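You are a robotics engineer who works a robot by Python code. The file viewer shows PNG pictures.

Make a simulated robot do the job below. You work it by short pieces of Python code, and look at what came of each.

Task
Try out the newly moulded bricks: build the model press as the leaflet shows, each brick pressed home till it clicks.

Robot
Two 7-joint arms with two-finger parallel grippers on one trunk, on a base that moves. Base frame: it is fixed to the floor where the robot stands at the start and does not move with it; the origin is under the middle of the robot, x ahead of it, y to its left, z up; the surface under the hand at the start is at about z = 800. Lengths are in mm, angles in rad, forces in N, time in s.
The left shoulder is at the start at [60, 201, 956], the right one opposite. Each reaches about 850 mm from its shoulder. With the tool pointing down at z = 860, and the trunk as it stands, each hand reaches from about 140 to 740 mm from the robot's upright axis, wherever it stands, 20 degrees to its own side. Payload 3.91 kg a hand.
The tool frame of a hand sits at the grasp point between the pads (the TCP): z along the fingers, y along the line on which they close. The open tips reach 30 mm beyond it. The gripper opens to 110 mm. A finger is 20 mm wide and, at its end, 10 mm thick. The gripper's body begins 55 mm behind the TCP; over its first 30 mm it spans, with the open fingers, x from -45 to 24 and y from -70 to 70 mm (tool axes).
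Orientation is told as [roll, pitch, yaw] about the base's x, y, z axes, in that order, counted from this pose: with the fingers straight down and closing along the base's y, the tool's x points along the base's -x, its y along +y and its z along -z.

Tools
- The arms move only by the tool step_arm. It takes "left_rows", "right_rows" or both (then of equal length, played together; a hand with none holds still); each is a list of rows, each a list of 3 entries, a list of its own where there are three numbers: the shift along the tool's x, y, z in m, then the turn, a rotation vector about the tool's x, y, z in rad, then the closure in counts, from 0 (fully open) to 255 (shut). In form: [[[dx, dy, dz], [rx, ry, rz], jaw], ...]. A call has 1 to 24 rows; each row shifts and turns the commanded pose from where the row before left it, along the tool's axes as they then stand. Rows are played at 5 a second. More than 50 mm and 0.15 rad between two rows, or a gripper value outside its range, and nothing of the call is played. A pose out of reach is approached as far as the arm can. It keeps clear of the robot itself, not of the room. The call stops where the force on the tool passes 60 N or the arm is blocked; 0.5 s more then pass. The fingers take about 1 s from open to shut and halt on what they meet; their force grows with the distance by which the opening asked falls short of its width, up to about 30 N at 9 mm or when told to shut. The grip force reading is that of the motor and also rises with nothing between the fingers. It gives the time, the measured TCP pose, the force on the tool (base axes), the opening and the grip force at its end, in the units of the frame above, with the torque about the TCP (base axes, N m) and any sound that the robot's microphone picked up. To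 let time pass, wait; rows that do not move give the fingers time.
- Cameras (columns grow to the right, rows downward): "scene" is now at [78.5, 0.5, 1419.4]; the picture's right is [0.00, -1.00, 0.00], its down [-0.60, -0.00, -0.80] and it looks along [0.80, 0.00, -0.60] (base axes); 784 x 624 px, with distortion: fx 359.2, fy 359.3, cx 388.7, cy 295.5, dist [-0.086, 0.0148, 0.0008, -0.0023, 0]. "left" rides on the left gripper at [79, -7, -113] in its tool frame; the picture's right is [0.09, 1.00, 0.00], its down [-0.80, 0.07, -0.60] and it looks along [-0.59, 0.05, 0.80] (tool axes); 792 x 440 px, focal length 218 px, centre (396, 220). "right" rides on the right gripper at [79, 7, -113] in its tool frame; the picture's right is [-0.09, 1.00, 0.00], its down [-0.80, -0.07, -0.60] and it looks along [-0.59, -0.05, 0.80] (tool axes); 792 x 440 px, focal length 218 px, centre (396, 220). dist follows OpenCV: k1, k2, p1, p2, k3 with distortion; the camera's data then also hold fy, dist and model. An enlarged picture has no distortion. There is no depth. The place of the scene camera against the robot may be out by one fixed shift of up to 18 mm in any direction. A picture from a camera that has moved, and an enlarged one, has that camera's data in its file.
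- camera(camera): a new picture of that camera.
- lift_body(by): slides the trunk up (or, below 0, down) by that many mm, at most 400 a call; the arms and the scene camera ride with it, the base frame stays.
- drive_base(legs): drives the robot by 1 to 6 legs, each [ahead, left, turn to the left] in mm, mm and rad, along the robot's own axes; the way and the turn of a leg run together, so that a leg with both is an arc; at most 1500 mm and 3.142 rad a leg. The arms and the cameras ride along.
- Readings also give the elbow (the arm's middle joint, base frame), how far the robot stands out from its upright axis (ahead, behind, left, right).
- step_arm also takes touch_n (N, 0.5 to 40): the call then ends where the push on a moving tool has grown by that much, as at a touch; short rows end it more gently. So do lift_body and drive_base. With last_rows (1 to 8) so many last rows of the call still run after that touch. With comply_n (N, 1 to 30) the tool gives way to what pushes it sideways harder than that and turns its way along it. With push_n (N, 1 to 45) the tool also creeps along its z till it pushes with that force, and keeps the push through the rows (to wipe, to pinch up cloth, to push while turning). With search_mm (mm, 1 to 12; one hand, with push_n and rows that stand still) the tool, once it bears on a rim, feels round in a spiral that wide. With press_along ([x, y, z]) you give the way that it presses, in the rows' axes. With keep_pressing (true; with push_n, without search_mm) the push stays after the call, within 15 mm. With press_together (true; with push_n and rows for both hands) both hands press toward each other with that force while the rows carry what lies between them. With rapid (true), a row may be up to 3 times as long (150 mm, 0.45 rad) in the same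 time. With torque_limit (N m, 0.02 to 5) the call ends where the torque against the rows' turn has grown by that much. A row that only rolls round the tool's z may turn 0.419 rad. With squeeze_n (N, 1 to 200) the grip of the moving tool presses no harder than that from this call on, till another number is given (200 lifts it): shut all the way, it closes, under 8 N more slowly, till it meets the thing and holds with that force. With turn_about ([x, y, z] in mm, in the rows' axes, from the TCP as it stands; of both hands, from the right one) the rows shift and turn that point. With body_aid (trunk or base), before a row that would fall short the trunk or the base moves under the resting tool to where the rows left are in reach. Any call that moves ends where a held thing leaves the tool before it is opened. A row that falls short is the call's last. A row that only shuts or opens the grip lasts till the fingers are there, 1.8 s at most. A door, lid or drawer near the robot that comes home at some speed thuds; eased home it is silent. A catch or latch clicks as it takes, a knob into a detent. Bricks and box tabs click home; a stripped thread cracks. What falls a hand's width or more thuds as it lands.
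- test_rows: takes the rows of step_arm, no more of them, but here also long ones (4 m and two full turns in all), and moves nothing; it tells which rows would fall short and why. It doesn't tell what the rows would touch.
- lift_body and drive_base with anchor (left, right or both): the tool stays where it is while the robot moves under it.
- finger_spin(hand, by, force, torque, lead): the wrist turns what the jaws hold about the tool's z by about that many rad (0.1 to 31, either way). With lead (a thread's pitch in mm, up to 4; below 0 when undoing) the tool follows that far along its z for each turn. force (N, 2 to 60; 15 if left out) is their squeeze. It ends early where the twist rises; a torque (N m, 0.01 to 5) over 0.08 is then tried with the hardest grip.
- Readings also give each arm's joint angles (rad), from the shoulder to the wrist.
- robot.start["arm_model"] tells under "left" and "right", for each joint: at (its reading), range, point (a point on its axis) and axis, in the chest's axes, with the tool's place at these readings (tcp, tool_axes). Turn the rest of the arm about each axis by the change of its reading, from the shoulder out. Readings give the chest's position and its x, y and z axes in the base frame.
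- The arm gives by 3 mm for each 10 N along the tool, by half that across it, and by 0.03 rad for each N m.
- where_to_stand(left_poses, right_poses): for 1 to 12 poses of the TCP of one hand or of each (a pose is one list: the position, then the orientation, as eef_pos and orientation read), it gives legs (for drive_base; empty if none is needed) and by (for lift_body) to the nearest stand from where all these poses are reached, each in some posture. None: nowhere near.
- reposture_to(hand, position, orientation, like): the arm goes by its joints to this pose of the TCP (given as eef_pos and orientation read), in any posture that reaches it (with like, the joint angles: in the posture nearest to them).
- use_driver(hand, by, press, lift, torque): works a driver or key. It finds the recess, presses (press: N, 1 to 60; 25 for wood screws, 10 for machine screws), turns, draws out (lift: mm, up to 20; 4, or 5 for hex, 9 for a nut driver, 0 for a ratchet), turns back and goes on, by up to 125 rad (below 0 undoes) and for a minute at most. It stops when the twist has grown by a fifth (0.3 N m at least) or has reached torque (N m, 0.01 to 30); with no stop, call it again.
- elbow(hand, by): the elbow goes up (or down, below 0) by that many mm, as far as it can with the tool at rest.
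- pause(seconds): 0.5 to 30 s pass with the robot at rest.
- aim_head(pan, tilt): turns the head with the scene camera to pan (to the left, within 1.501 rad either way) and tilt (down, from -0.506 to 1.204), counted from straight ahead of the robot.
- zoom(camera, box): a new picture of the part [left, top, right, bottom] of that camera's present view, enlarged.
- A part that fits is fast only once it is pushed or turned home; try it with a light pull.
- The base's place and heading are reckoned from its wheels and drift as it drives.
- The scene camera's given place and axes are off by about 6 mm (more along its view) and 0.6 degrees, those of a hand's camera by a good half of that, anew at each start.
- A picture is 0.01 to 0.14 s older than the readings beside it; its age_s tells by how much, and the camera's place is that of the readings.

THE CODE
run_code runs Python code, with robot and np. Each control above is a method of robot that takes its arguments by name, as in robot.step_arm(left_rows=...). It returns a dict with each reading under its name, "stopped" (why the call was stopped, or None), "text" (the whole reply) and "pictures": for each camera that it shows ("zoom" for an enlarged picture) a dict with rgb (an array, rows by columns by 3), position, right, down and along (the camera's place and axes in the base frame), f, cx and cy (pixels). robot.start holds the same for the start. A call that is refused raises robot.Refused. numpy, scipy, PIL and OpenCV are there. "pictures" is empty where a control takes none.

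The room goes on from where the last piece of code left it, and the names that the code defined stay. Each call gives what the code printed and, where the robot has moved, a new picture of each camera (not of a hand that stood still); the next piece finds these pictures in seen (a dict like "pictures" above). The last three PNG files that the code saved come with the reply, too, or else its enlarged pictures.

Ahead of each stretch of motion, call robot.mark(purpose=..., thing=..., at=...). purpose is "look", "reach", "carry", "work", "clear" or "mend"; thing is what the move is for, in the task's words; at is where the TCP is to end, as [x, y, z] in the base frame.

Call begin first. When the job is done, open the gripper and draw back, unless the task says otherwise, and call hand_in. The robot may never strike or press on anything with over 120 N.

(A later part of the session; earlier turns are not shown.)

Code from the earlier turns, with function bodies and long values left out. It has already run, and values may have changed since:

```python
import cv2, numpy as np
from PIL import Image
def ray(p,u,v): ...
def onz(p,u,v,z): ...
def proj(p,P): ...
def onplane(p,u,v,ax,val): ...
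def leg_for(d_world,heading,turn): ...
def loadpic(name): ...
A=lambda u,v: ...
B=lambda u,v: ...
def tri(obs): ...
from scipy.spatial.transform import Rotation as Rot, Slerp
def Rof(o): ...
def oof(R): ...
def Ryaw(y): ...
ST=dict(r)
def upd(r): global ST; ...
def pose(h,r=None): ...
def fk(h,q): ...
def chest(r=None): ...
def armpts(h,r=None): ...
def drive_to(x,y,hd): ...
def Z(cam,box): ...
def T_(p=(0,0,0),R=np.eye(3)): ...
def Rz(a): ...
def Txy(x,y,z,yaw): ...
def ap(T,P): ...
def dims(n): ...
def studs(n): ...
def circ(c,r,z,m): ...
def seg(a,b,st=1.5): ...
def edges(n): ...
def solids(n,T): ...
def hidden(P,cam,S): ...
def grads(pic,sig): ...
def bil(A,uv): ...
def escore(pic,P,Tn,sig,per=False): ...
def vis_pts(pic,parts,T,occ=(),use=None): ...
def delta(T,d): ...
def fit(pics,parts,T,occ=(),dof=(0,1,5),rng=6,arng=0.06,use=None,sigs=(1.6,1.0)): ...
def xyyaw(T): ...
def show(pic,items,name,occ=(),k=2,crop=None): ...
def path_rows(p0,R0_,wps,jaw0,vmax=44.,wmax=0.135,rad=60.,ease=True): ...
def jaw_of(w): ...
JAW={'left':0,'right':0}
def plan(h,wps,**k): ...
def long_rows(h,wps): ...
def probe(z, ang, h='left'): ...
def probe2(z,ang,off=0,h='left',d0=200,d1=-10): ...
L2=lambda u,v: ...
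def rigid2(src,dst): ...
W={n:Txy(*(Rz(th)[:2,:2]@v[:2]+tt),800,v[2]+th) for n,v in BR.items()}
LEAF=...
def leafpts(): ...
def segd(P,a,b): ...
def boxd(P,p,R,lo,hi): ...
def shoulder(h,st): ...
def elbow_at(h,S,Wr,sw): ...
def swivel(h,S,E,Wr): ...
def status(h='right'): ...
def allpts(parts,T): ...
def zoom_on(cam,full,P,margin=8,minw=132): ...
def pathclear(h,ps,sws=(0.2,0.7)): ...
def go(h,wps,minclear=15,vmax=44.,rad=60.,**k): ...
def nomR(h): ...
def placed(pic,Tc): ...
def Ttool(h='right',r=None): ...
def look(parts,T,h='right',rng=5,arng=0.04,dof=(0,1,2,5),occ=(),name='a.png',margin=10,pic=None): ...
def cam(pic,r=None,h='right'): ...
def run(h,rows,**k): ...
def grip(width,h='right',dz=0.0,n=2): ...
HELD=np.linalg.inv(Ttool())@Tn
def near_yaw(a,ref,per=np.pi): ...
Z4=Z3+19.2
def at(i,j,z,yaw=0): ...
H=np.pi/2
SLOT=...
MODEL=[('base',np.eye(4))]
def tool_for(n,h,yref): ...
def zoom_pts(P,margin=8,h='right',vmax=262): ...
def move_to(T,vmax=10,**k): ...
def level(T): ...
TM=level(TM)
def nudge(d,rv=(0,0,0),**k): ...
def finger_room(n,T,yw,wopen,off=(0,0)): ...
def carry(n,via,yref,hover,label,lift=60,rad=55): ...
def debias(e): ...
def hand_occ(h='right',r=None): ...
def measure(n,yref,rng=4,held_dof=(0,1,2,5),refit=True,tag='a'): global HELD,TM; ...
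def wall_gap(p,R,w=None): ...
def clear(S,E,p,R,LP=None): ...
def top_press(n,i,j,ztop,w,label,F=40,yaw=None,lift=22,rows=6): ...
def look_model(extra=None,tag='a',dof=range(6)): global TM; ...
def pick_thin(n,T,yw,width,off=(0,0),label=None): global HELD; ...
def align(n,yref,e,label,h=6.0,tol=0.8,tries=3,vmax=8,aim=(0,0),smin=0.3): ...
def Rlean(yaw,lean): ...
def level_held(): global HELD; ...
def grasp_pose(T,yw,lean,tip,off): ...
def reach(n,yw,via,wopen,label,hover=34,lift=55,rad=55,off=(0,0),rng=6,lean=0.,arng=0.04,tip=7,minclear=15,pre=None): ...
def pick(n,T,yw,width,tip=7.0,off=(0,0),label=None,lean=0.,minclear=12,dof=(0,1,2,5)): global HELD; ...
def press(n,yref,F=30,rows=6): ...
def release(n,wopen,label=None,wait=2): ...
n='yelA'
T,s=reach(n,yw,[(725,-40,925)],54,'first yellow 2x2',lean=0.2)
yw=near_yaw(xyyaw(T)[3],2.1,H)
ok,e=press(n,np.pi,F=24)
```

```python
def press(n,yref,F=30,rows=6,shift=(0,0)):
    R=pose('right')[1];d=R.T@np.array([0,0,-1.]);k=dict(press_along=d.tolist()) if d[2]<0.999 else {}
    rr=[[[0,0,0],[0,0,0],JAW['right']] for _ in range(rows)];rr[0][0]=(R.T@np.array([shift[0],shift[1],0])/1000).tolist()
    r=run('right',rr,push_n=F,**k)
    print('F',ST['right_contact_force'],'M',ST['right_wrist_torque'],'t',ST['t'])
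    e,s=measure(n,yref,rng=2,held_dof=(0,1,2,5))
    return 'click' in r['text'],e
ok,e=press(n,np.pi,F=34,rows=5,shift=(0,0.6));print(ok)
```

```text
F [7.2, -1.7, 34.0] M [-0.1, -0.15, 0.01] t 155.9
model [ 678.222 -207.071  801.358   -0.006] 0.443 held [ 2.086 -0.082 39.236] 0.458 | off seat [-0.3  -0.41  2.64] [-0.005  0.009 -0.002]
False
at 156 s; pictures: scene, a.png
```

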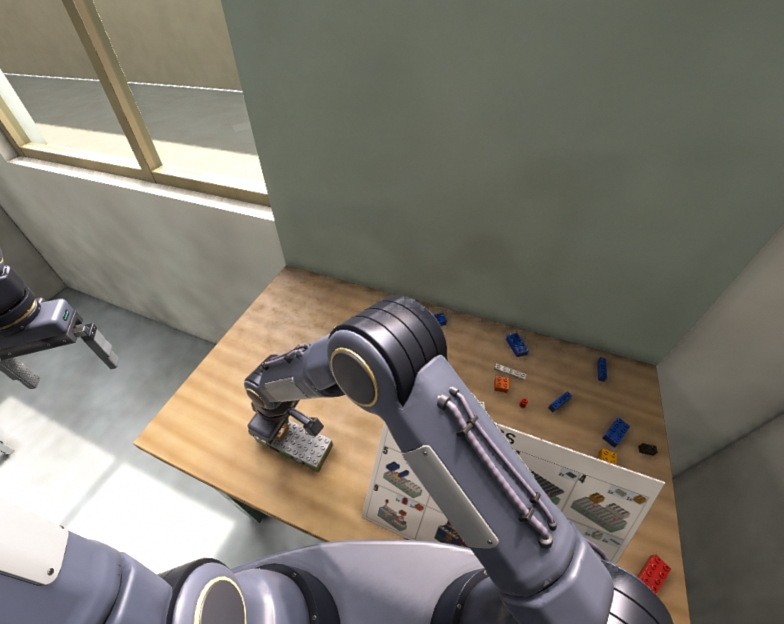

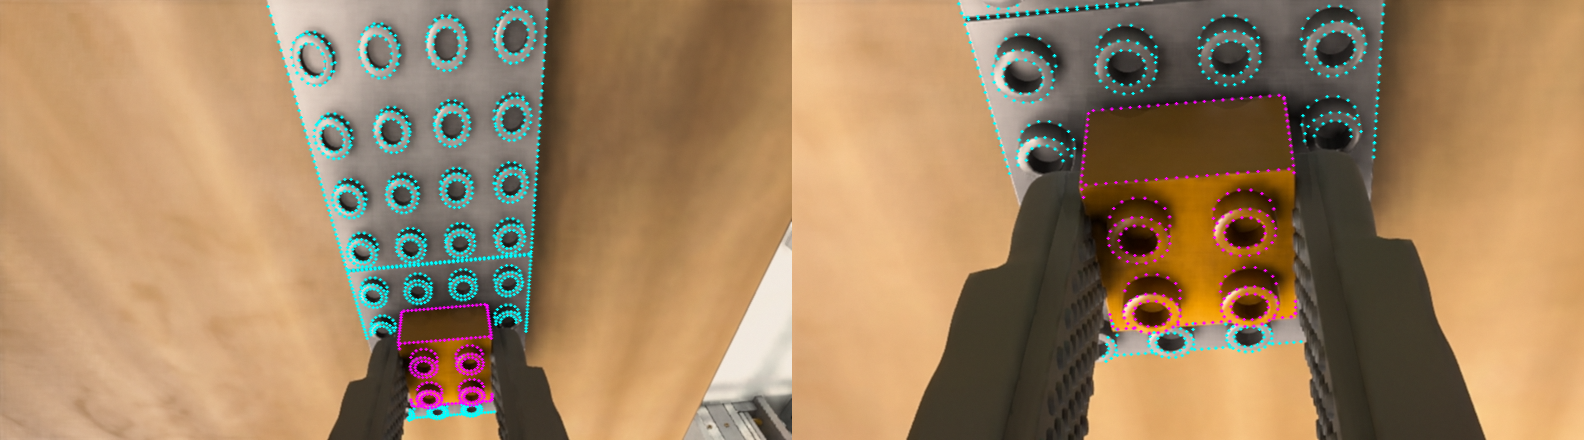

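```python
robot.mark(purpose='mend',thing='first yellow 2x2',at=tool_for(n,0,np.pi)[:3,3].round(1).tolist())
r=nudge([0,0,(34-4)*0.39]);print(ST['right_contact_force'],ST['right_wrist_torque'])
e,s=measure(n,np.pi)
e6,s=measure(n,np.pi,held_dof=range(6));level_held()
pz=zoom_pts(allpts(n,Ttool()@HELD),margin=8);Image.fromarray(pz['rgb']).point(lambda v:int(255*(v/255)**0.6)).resize((1584,880),Image.LANCZOS).save('b.png')
```

```text
[-2.5, -0.8, 8.0] [0.07, 0.09, 0.0]
model [ 677.33  -207.671  799.981   -0.006] 0.439 held [ 2.059 -0.138 39.225] 0.459 | off seat [-0.13  0.57  2.63] [0.001 0.009 0.004]
model [ 677.344 -207.679  799.974   -0.006] 0.444 held [ 1.984 -0.105 39.282] 0.454 | off seat [-0.23  0.56  2.6 ] [0.001 0.013 0.001]
at 157 s; pictures: scene, a.png, b.png
```

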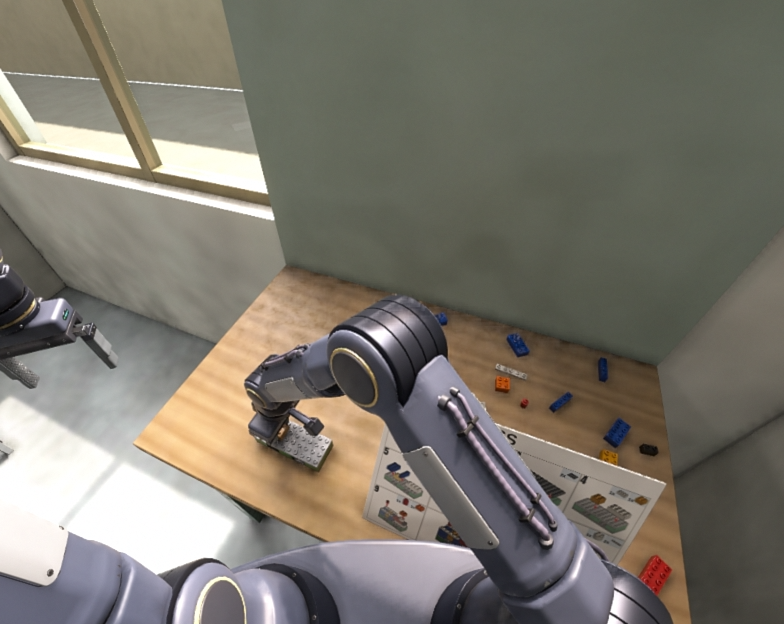

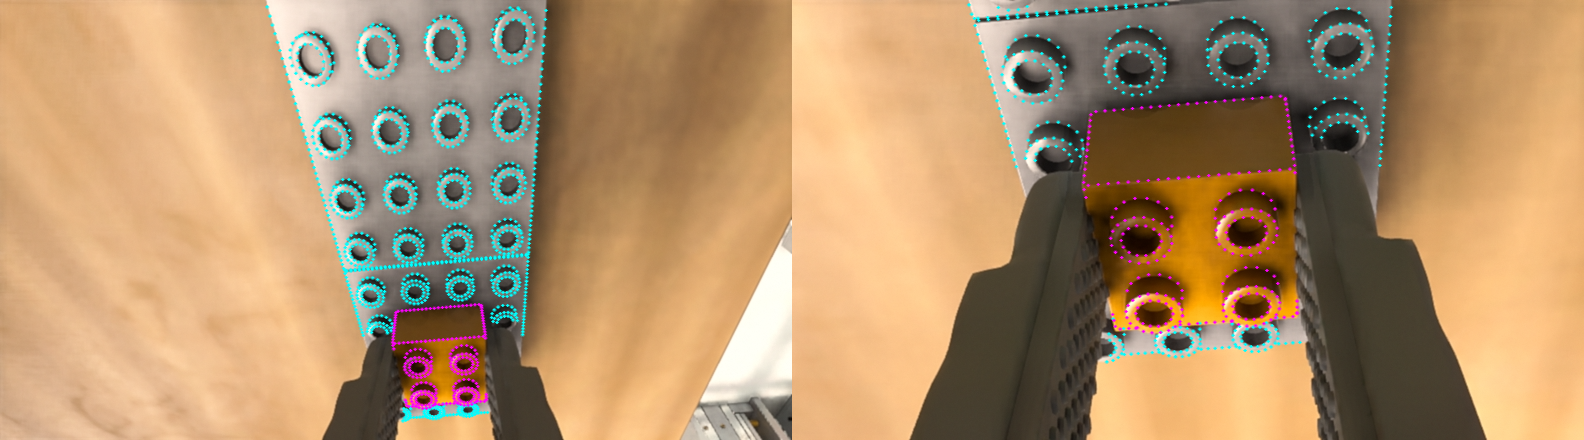

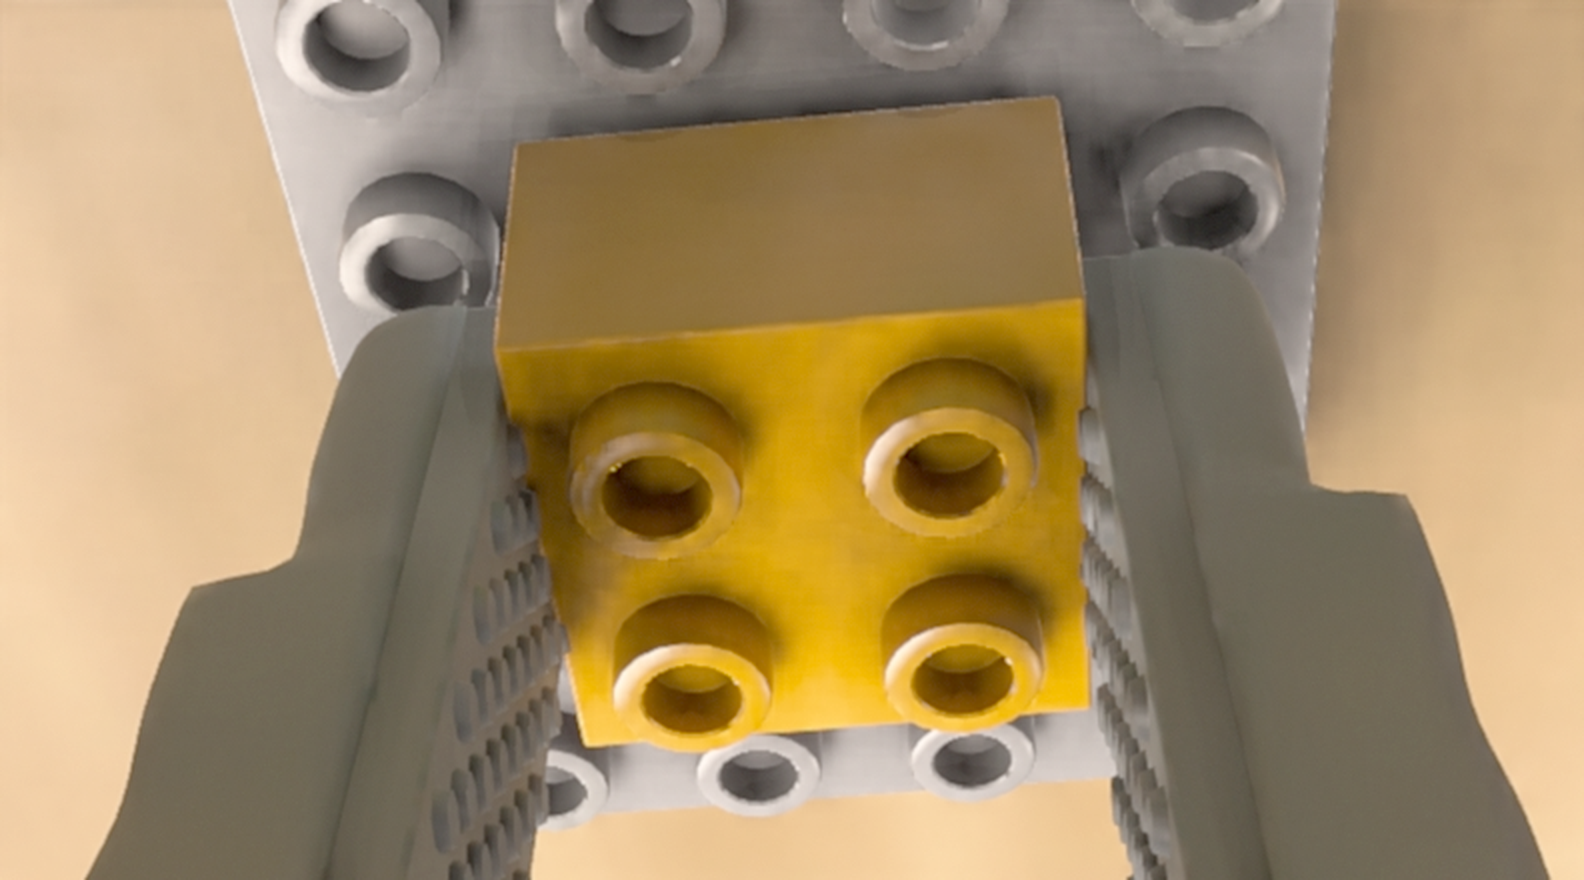

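```python
robot.mark(purpose='work',thing='first yellow 2x2',at=tool_for(n,0,np.pi)[:3,3].round(1).tolist())
ok,e=press(n,np.pi,F=42,rows=7);print(ok)
```

```text
F [4.3, -0.2, 40.3] M [0.02, 0.07, 0.0] t 158.1
model [ 676.035 -207.351  800.817   -0.008] 0.441 held [ 2.007 -0.078 37.791] 0.459 | off seat [-0.24  0.48  2.98] [ 0.002  0.025 -0.002]
False
at 158 s; pictures: scene, a.png
```

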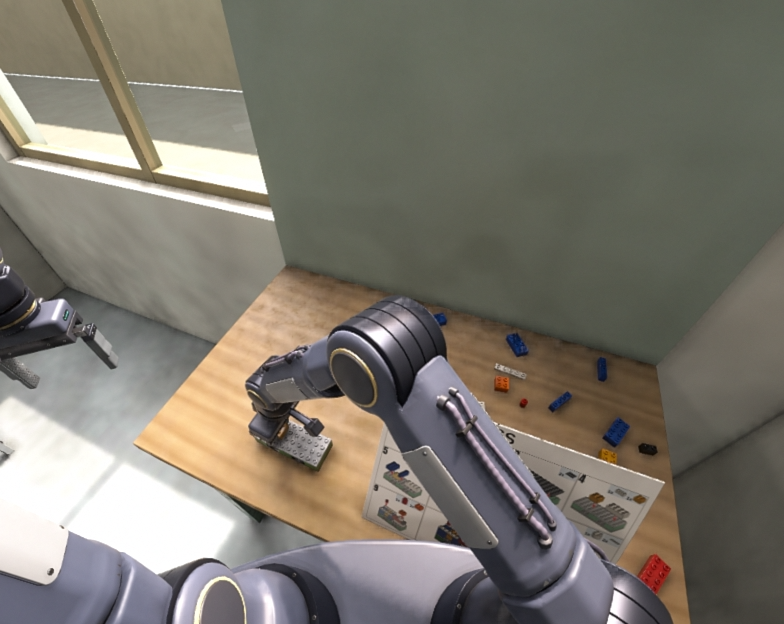

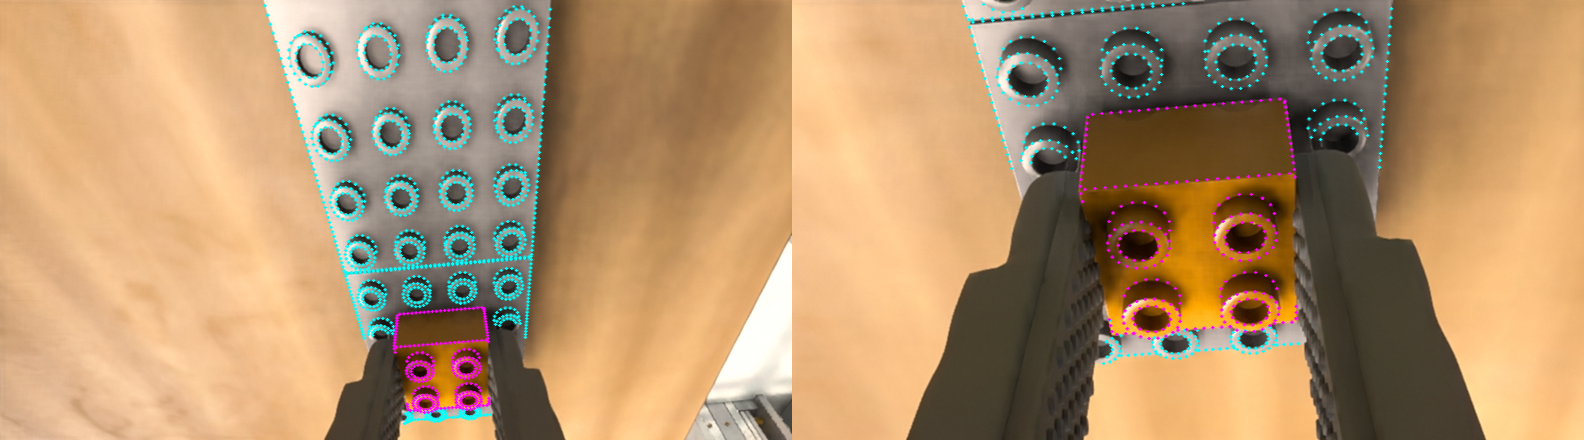

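```python
def press_sweep(n,yref,F,d,k=5,tail=2):
    R=pose('right')[1];dn=R.T@np.array([0,0,-1.]);kw=dict(press_along=dn.tolist()) if dn[2]<0.999 else {}
    rr=[[(R.T@np.array([d[0],d[1],0])/1000/k).tolist(),[0,0,0],JAW['right']] for _ in range(k)]+[[[0,0,0],[0,0,0],JAW['right']]]*tail
    r=run('right',rr,push_n=F,**kw)
    print('F',ST['right_contact_force'],'M',ST['right_wrist_torque'],'t',ST['t'])
    e,s=measure(n,yref,rng=2,held_dof=(0,1,2,5))
    return 'click' in r['text'],e
ok,e=press_sweep(n,np.pi,28,(0.2,-1.6));print(ok)
```

```text
F [3.6, 1.9, 27.6] M [-0.01, 0.18, 0.0] t 159.7
model [ 675.963 -207.355  800.738   -0.008] 0.443 held [ 2.12  -0.036 37.594] 0.447 | off seat [-0.04  0.41  3.22] [ 0.001  0.023 -0.005]
False
at 160 s; pictures: scene, a.png
```

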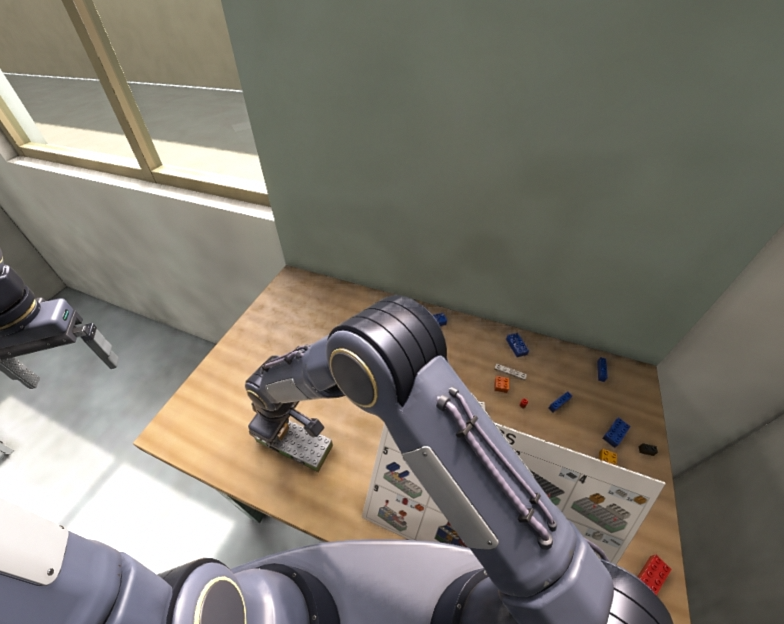

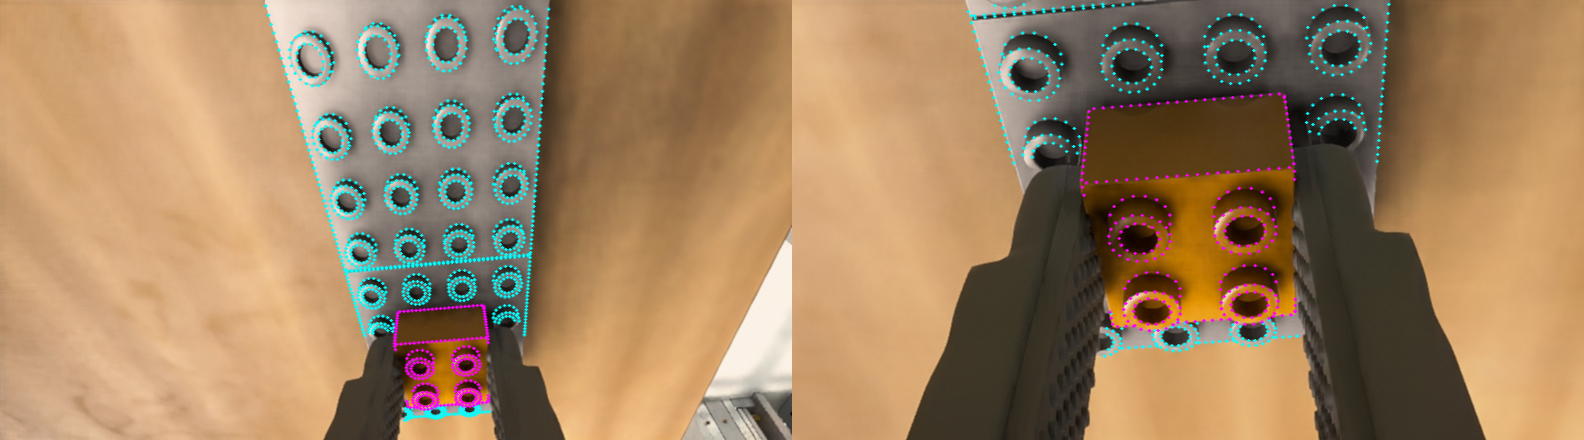

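```python
robot.mark(purpose='mend',thing='first yellow 2x2',at=tool_for(n,4,np.pi)[:3,3].round(1).tolist())
e6,s=measure(n,np.pi,held_dof=range(6))
r=nudge([-0.2,1.1,27.6*0.42+1.0]);print(ST['right_contact_force'],ST['right_wrist_torque'])
for k in range(2): e6,s=measure(n,np.pi,held_dof=range(6))
```

```text
model [ 675.953 -207.358  800.749   -0.008] 0.443 held [ 2.254  0.039 37.726] 0.457 | off seat [0.08 0.34 3.05] [-0.002  0.012 -0.002]
[-0.9, -0.2, 1.9] [0.04, 0.07, -0.02]
model [ 678.43  -209.046  800.56    -0.008] 0.438 held [ 2.278  0.027 37.7  ] 0.459 | off seat [ 1.26 -0.15  3.26] [-0.003 -0.005  0.   ]
model [ 678.356 -209.039  800.586   -0.008] 0.443 held [ 2.253  0.016 37.735] 0.46 | off seat [ 1.3  -0.14  3.2 ] [-0.004 -0.005  0.001]
at 160 s; pictures: scene, a.png
```

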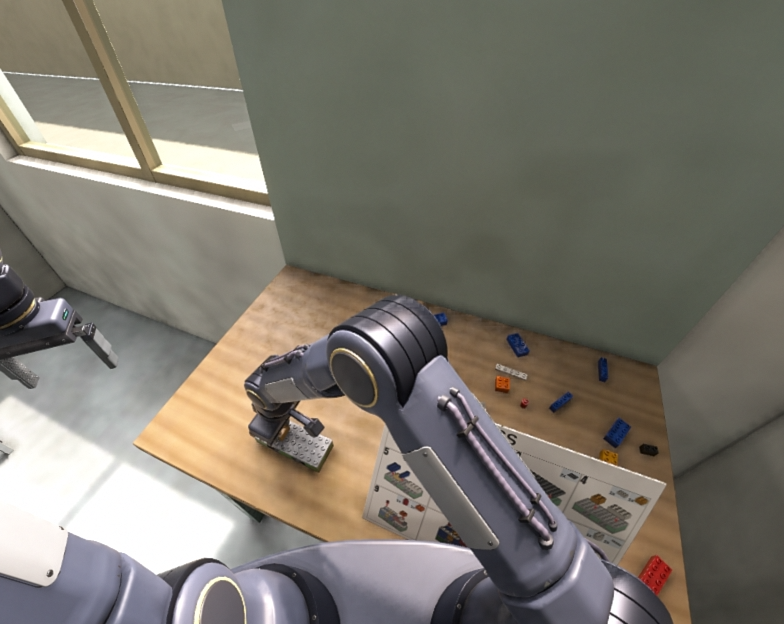

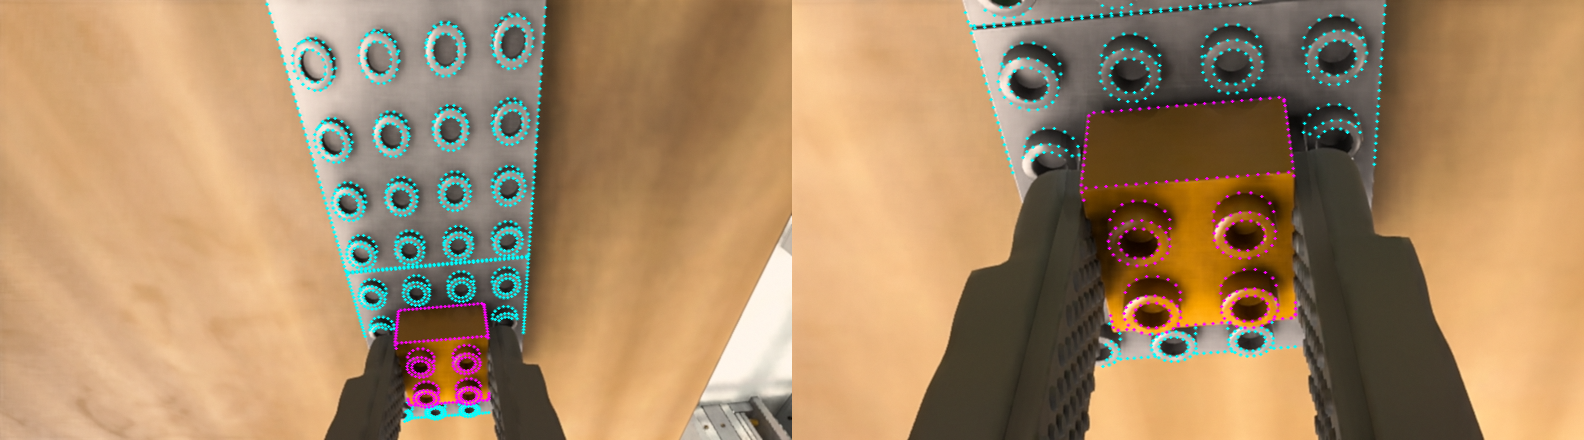

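```python
level_held()
ok,e=press_sweep(n,np.pi,5,(-1.2,0.1),k=3,tail=1);print(ok)
```

```text
F [1.6, 1.0, 4.7] M [0.04, 0.06, -0.04] t 161.4
model [ 677.672 -208.8    800.571   -0.008] 0.446 held [ 2.256 -0.024 37.719] 0.462 | off seat [ 1.49 -0.44  3.23] [-0.001 -0.005 -0.001]
False
at 161 s; pictures: scene, a.png
```

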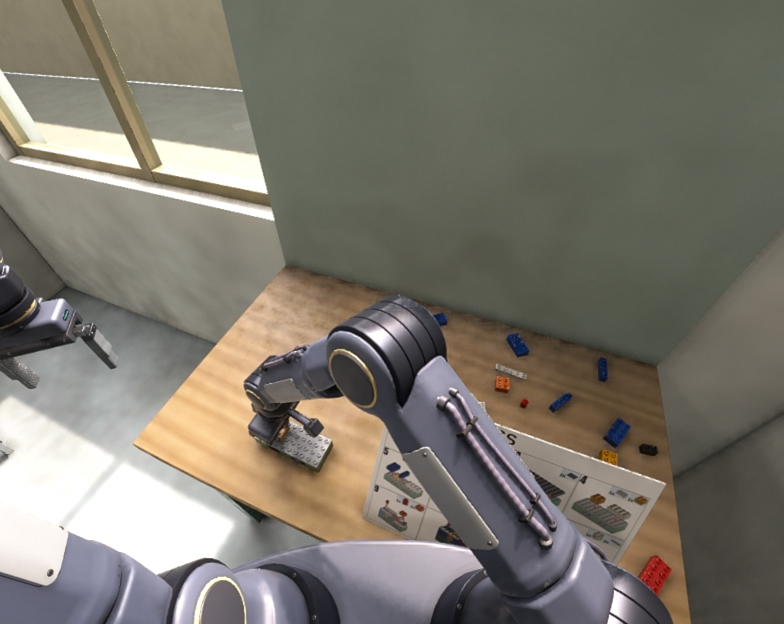

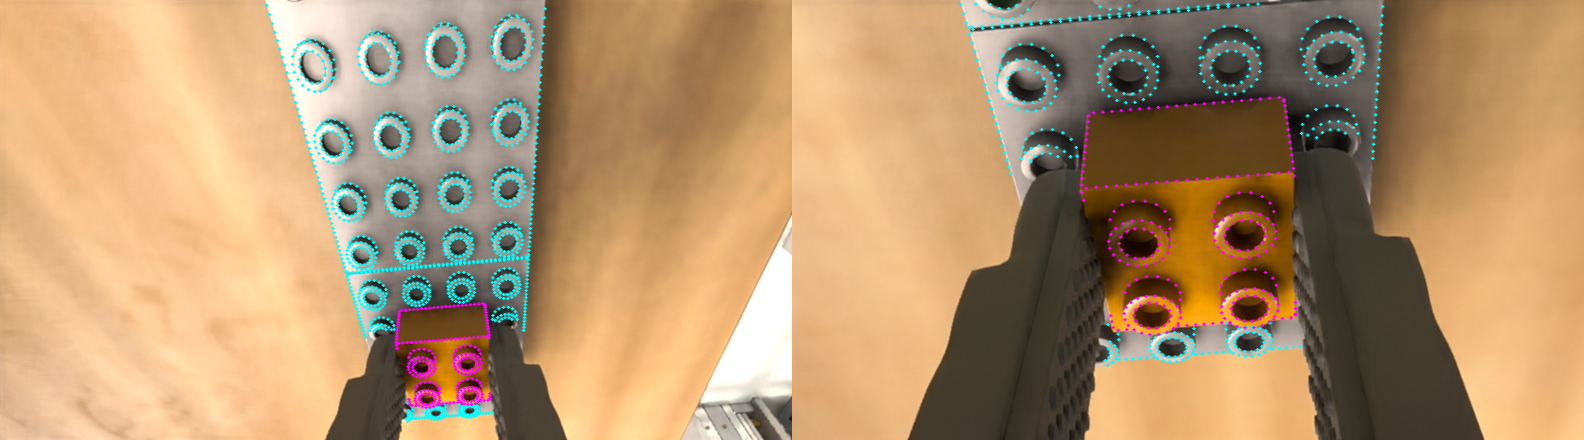

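```python
r=nudge([-0.2,0.3,4.7*0.42+3.0]);print(ST['right_contact_force'])
e,s=measure(n,np.pi)
for k in range(3):
    d=np.array([0.45,0.25])-e[:2]
    if np.abs(d).max()<0.25: break
    nudge([d[0]*0.9,d[1]*0.9,0]);e,s=measure(n,np.pi,refit=False)
```

```text
[0.1, -0.8, 0.8]
model [ 677.599 -206.923  799.887   -0.007] 0.435 held [ 2.212 -0.034 37.806] 0.465 | off seat [ 0.38 -0.86  5.93] [-0.003 -0.007 -0.002]
model [ 678.662 -207.891  799.658   -0.008] 0.435 held [ 2.212 -0.034 37.806] 0 | off seat [-0.18  0.59  6.76] [-0.003 -0.007 -0.001]
model [ 677.064 -207.518  801.596   -0.007] 0.44 held [ 2.212 -0.034 37.806] 0 | off seat [1.02 0.24 6.62] [-0.003 -0.007 -0.002]
model [ 677.07  -208.735  800.297   -0.008] 0.432 held [ 2.212 -0.034 37.806] 0 | off seat [0.41 0.52 6.62] [-0.003 -0.007 -0.001]
at 163 s; pictures: scene, right, a.png
```

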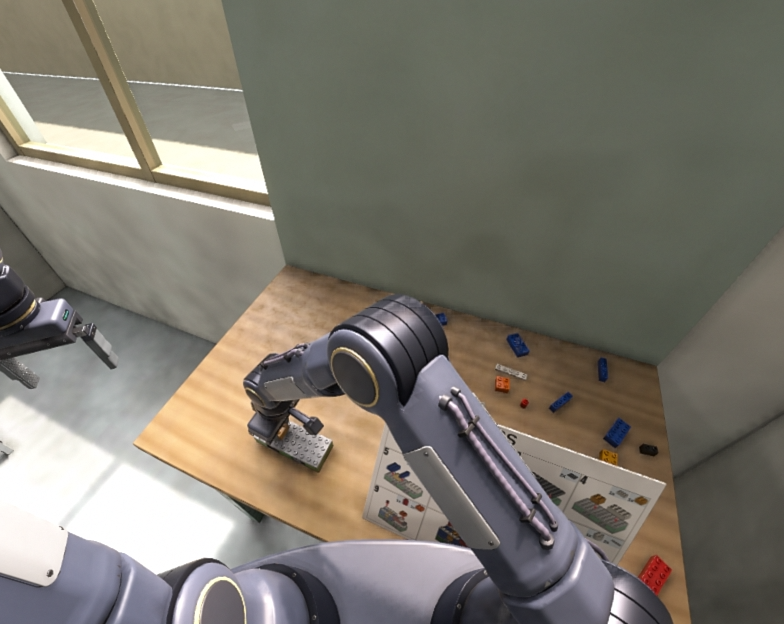

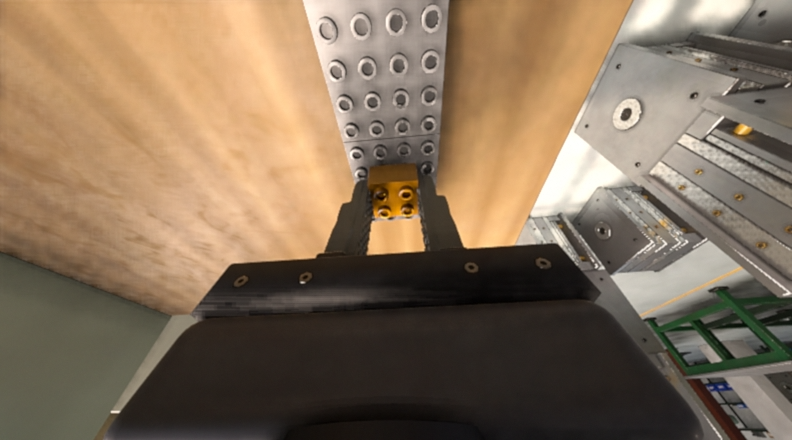

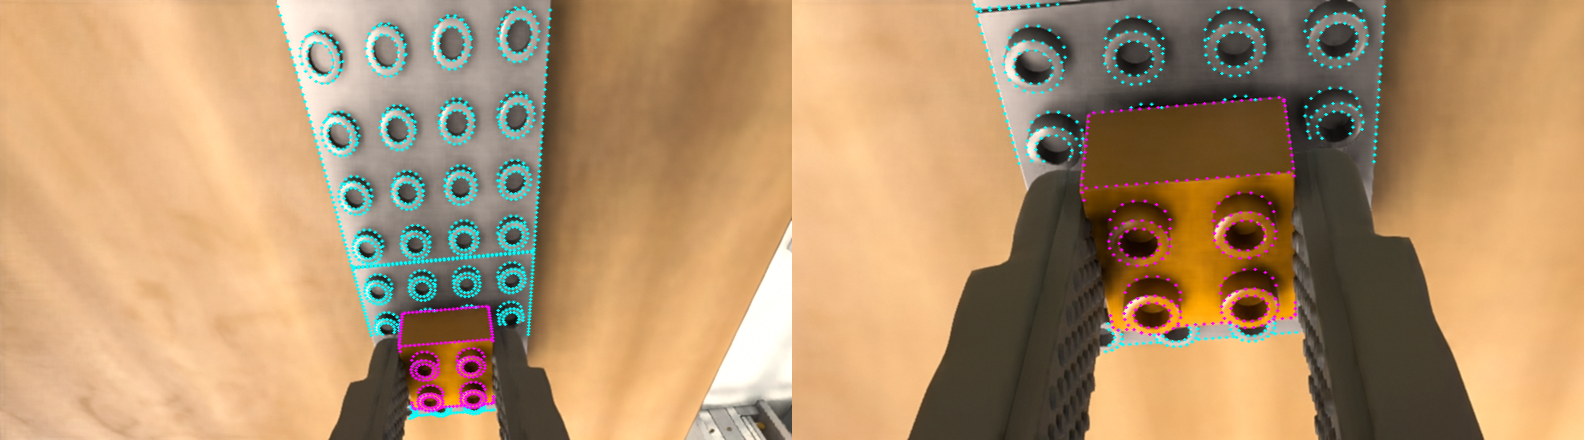

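```python
robot.mark(purpose='work',thing='first yellow 2x2',at=tool_for(n,0,np.pi)[:3,3].round(1).tolist())
ok,e=press(n,np.pi,F=30,rows=6);print(ok)
```

```text
F [8.7, -1.0, 30.6] M [-0.04, 0.17, -0.04] t 164.7
model [ 677.662 -208.035  800.785   -0.006] 0.439 held [ 2.216 -0.029 37.799] 0.455 | off seat [-0.35  0.58  2.94] [-0.001  0.011 -0.004]
False
at 165 s; pictures: scene, right, a.png
```

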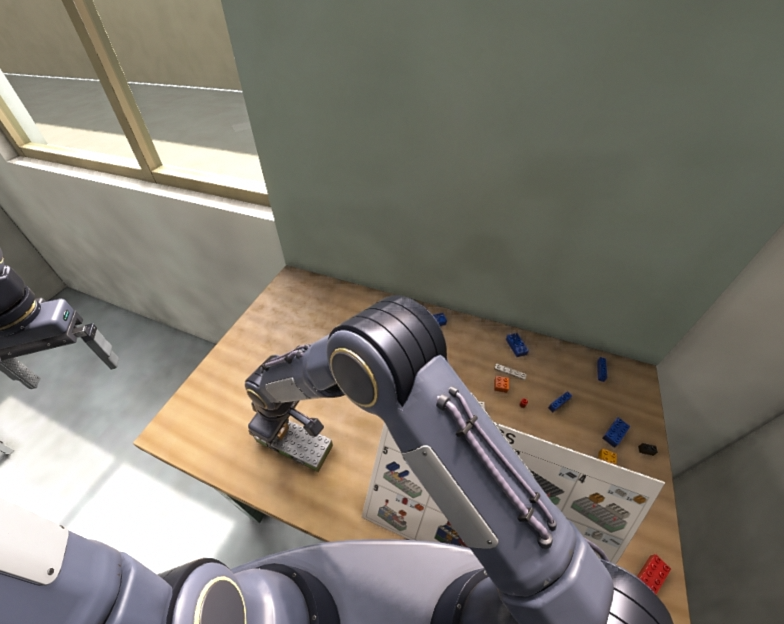

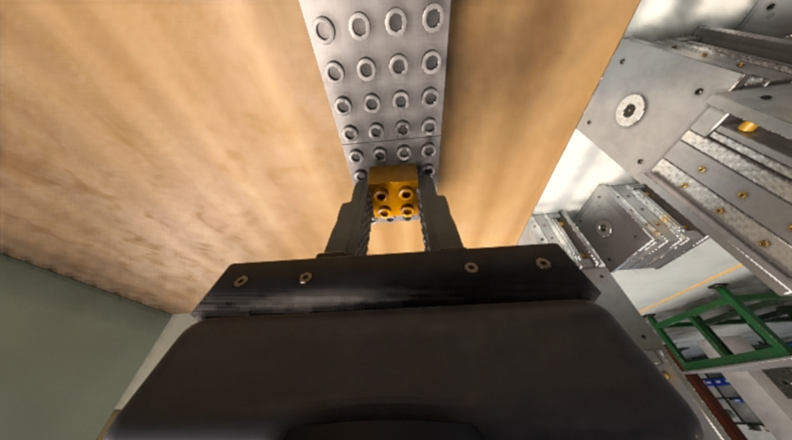

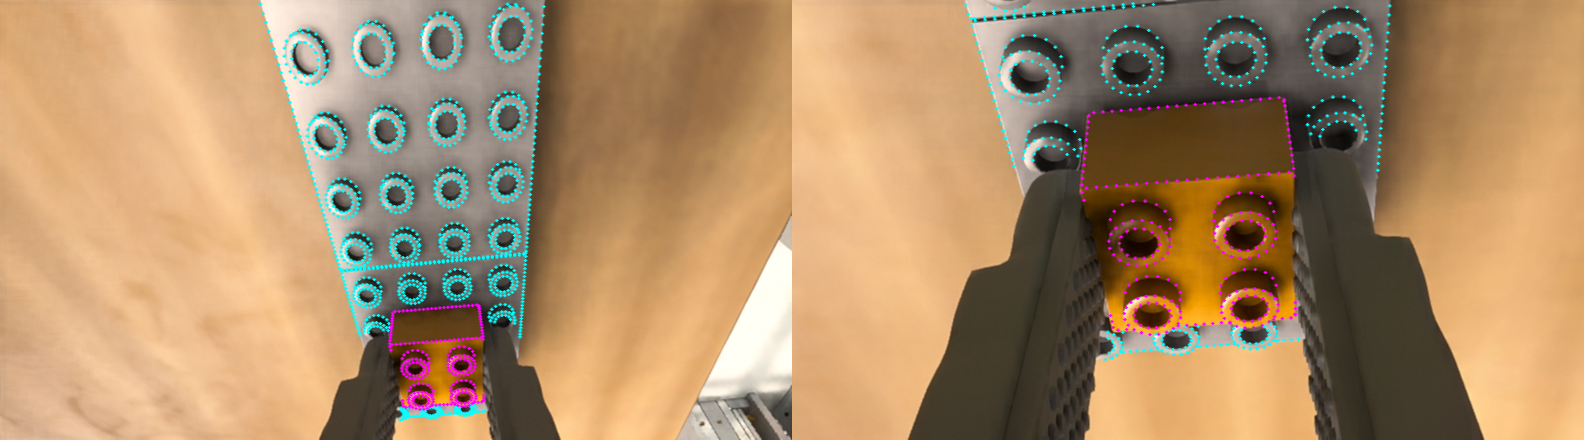

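```python
robot.mark(purpose='mend',thing='first yellow 2x2',at=(pose('right')[0]+[0,0,25]).round(1).tolist())
R=pose('right')[1];j=jaw_of(44)
r=run('right',[[(R.T@np.array([-0.8,-0.3,28*0.40])/1000).tolist(),[0,0,0],JAW['right']],[[0,0,0],[0,0,0],j],[[0,0,0],[0,0,0],j]])
print(ST['right_contact_force'],ST['right_width'])
look_model('yelA',dof=(0,1,2,5))
def top_press(n,i,j,ztop,w,label,yaw=None,clear_=9):
    p,R=pose('right');yaw=np.pi+xyyaw(TM)[3] if yaw is None else yaw
    c=ap(TM,[(i-4.5)*16,(j-1.5)*16,ztop+4.5+30]);J=JAW['right'];jw=jaw_of(w)
    robot.mark(purpose='work',thing=label,at=c.round(1).tolist())
    up=max(c[2]+clear_,p[2]+4)
    rows1,_=path_rows(p,R,[((p[0],p[1],up),R,J)],J,vmax=12)
    rows2,_=path_rows(np.array([p[0],p[1],up]),R,[((c[0],c[1],up-3),Ryaw(yaw),jw)],jw,vmax=10,wmax=0.08)
    run('right',rows1+rows2)
    print('over',ST['right_eef_pos'],c,ST['right_width'])
top_press(n,2.5,1.5,Z4+2.7,6,'first yellow 2x2',clear_=12)
look_model('yelA',tag='b')
```

```text
[-0.6, 0.2, -0.1] 44.4
model [ 675.807 -208.179  801.1     -0.009] 0.431 tcp in model [-26.01    0.143  68.5  ]
yelA off seat [-0.45 -0.13  3.21] [ 0.     0.    -0.002] 0.454
over [643.4, -207.2, 900.6] [ 643.809 -207.889  889.5  ] 6.9
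model [ 675.355 -206.352  801.202   -0.007] 0.426 tcp in model [-31.948  -1.077  99.398]
yelA off seat [-0.42 -0.4   3.54] [-0.008  0.023  0.004] 0.477
at 168 s; pictures: scene, right, a.png, b.png
```

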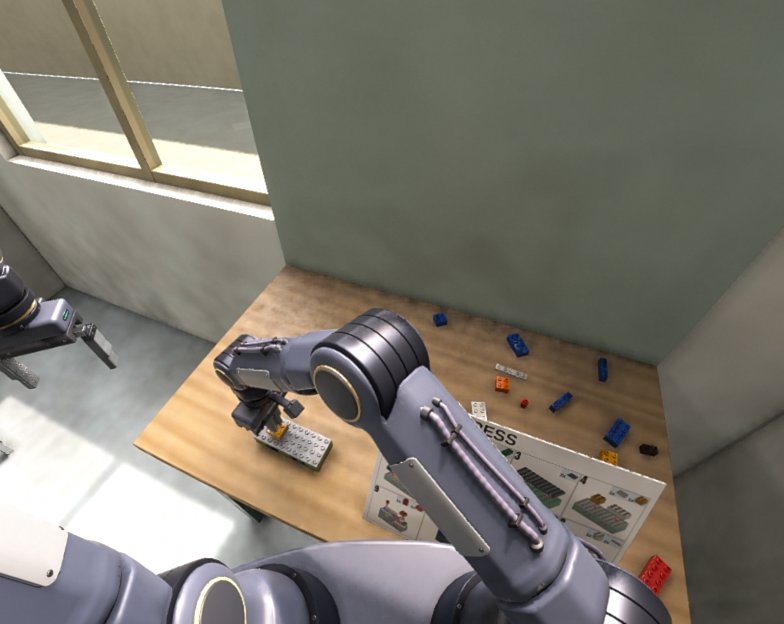

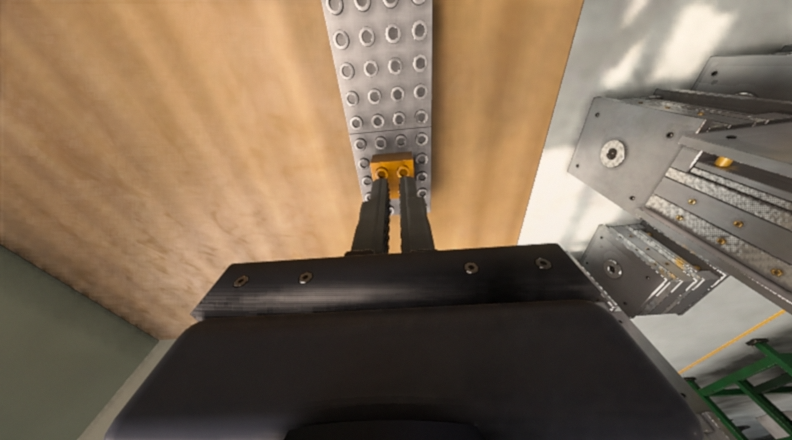

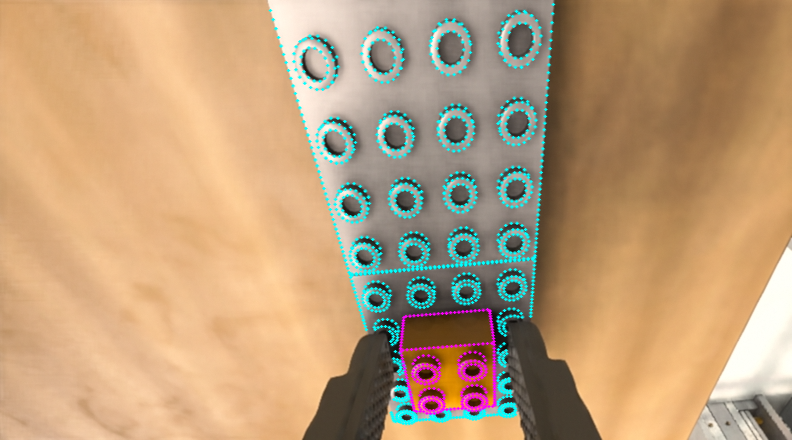

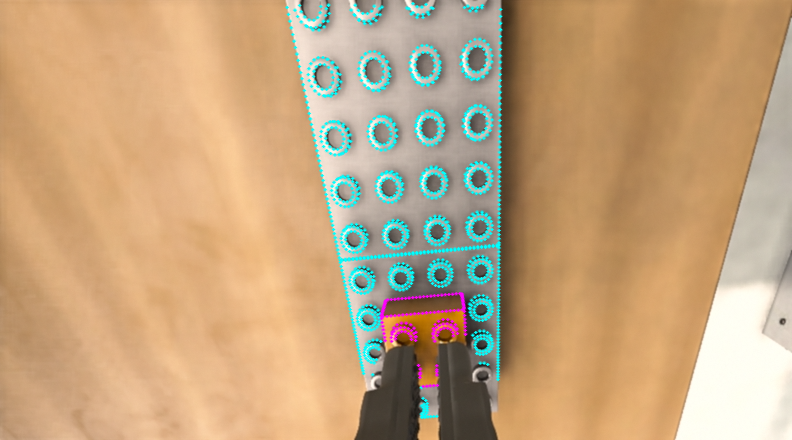

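```python
r=run('right',[[[0,0,0],[0,0,0],JAW['right']]]*8,push_n=42);print(ST['right_contact_force'],ST['right_wrist_torque'],ST['right_width'],ST['t'])
look_model('yelA',dof=(0,1,2,5))
```

```text
>> ['heard: click']
[8.2, -1.6, 42.3] [-0.08, -0.3, 0.01] 6.9 169.5
model [ 675.795 -207.021  799.82    -0.007] 0.427 tcp in model [-32.088  -1.193  84.88 ]
yelA off seat [-0.54 -0.22 -1.06] [ 0.     0.    -0.003] 0.497
at 170 s; pictures: scene, right, a.png
```

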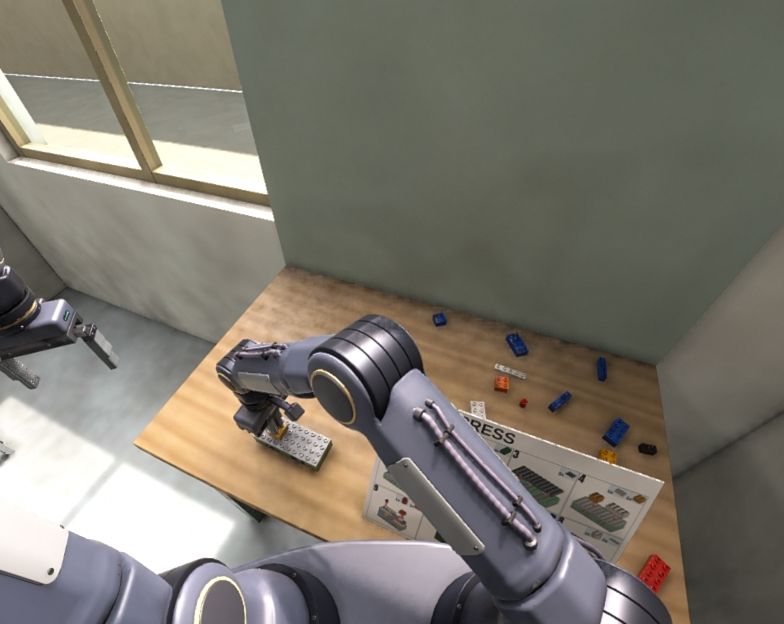

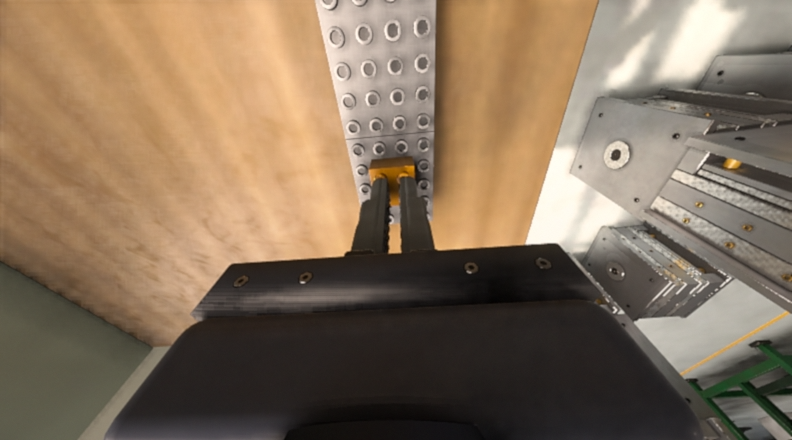

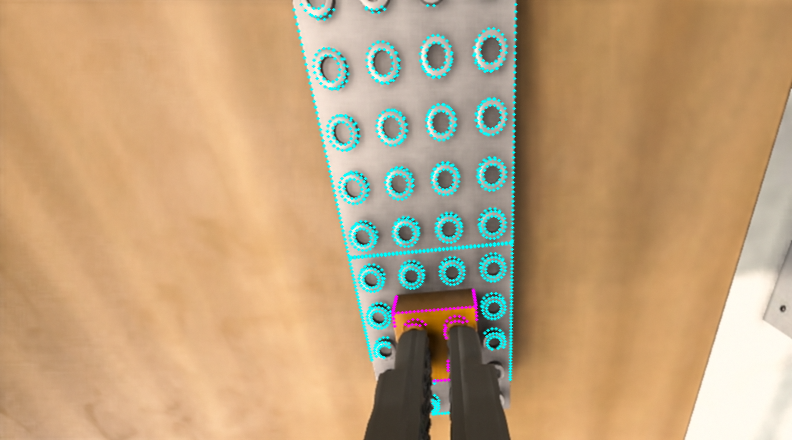

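```python
MODEL.append(('yelA',SLOT['yelA']))
def leafpts():
    a,b=np.meshgrid(np.linspace(0,1,60),np.linspace(0,1,40));a=a.ravel()[:,None];b=b.ravel()[:,None]
    P=(LEAF['TL']*(1-a)+LEAF['TR']*a)*b+(LEAF['BL']*(1-a)+LEAF['BR']*a)*(1-b)
    foot=np.array([[x,y,803] for x in np.linspace(LEAF['BL'][0],LEAF['BR'][0],40) for y in LEAF['BL'][1]+np.array([150,175,198])])
    sup=np.array([[x,-100-t*78,803+t*190] for x in (965,1215) for t in np.linspace(0,1,25)])
    return np.vstack([P,foot,sup])
def unload():
    F=ST['right_contact_force'][2];p,R=pose('right')
    ST['right_eef_pos']=(p-[0,0,max(F,0)*0.39]).tolist()   # plan from the commanded pose
unload()
n='white';yw=near_yaw(xyyaw(W[n])[3],2.0)
T,s=reach(n,yw,[(745,-20,935),(900,30,920)],54,'white 2x4',lift=62)
```

```text
16 rows {'up': 107, 'fore': 85, 'wrist': 96, 'body': 99, 'cam': 48, 'fing': 82, 'wall': 229} every row is in reach
right t 173.1 tcp [1036.4   11.9  869.1] ori [-0.002, 0.001, 1.896] F [-0.1, -0.6, -0.8] w 54.1 gf 0.0 
  q [-0.225, 0.913, -0.398, 1.824, -0.096, 0.435, 0.124] swivel 0.04 chest z 1142.8 {'up': 140, 'fore': 83, 'wrist': 97, 'body': 105, 'cam': 63, 'fing': 82, 'wall': 254}
white [1034.238    9.774  800.677   -1.241] 0.411 [ 1.256  2.865 68.419] {}
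at 173 s; pictures: scene, right, a.png
```

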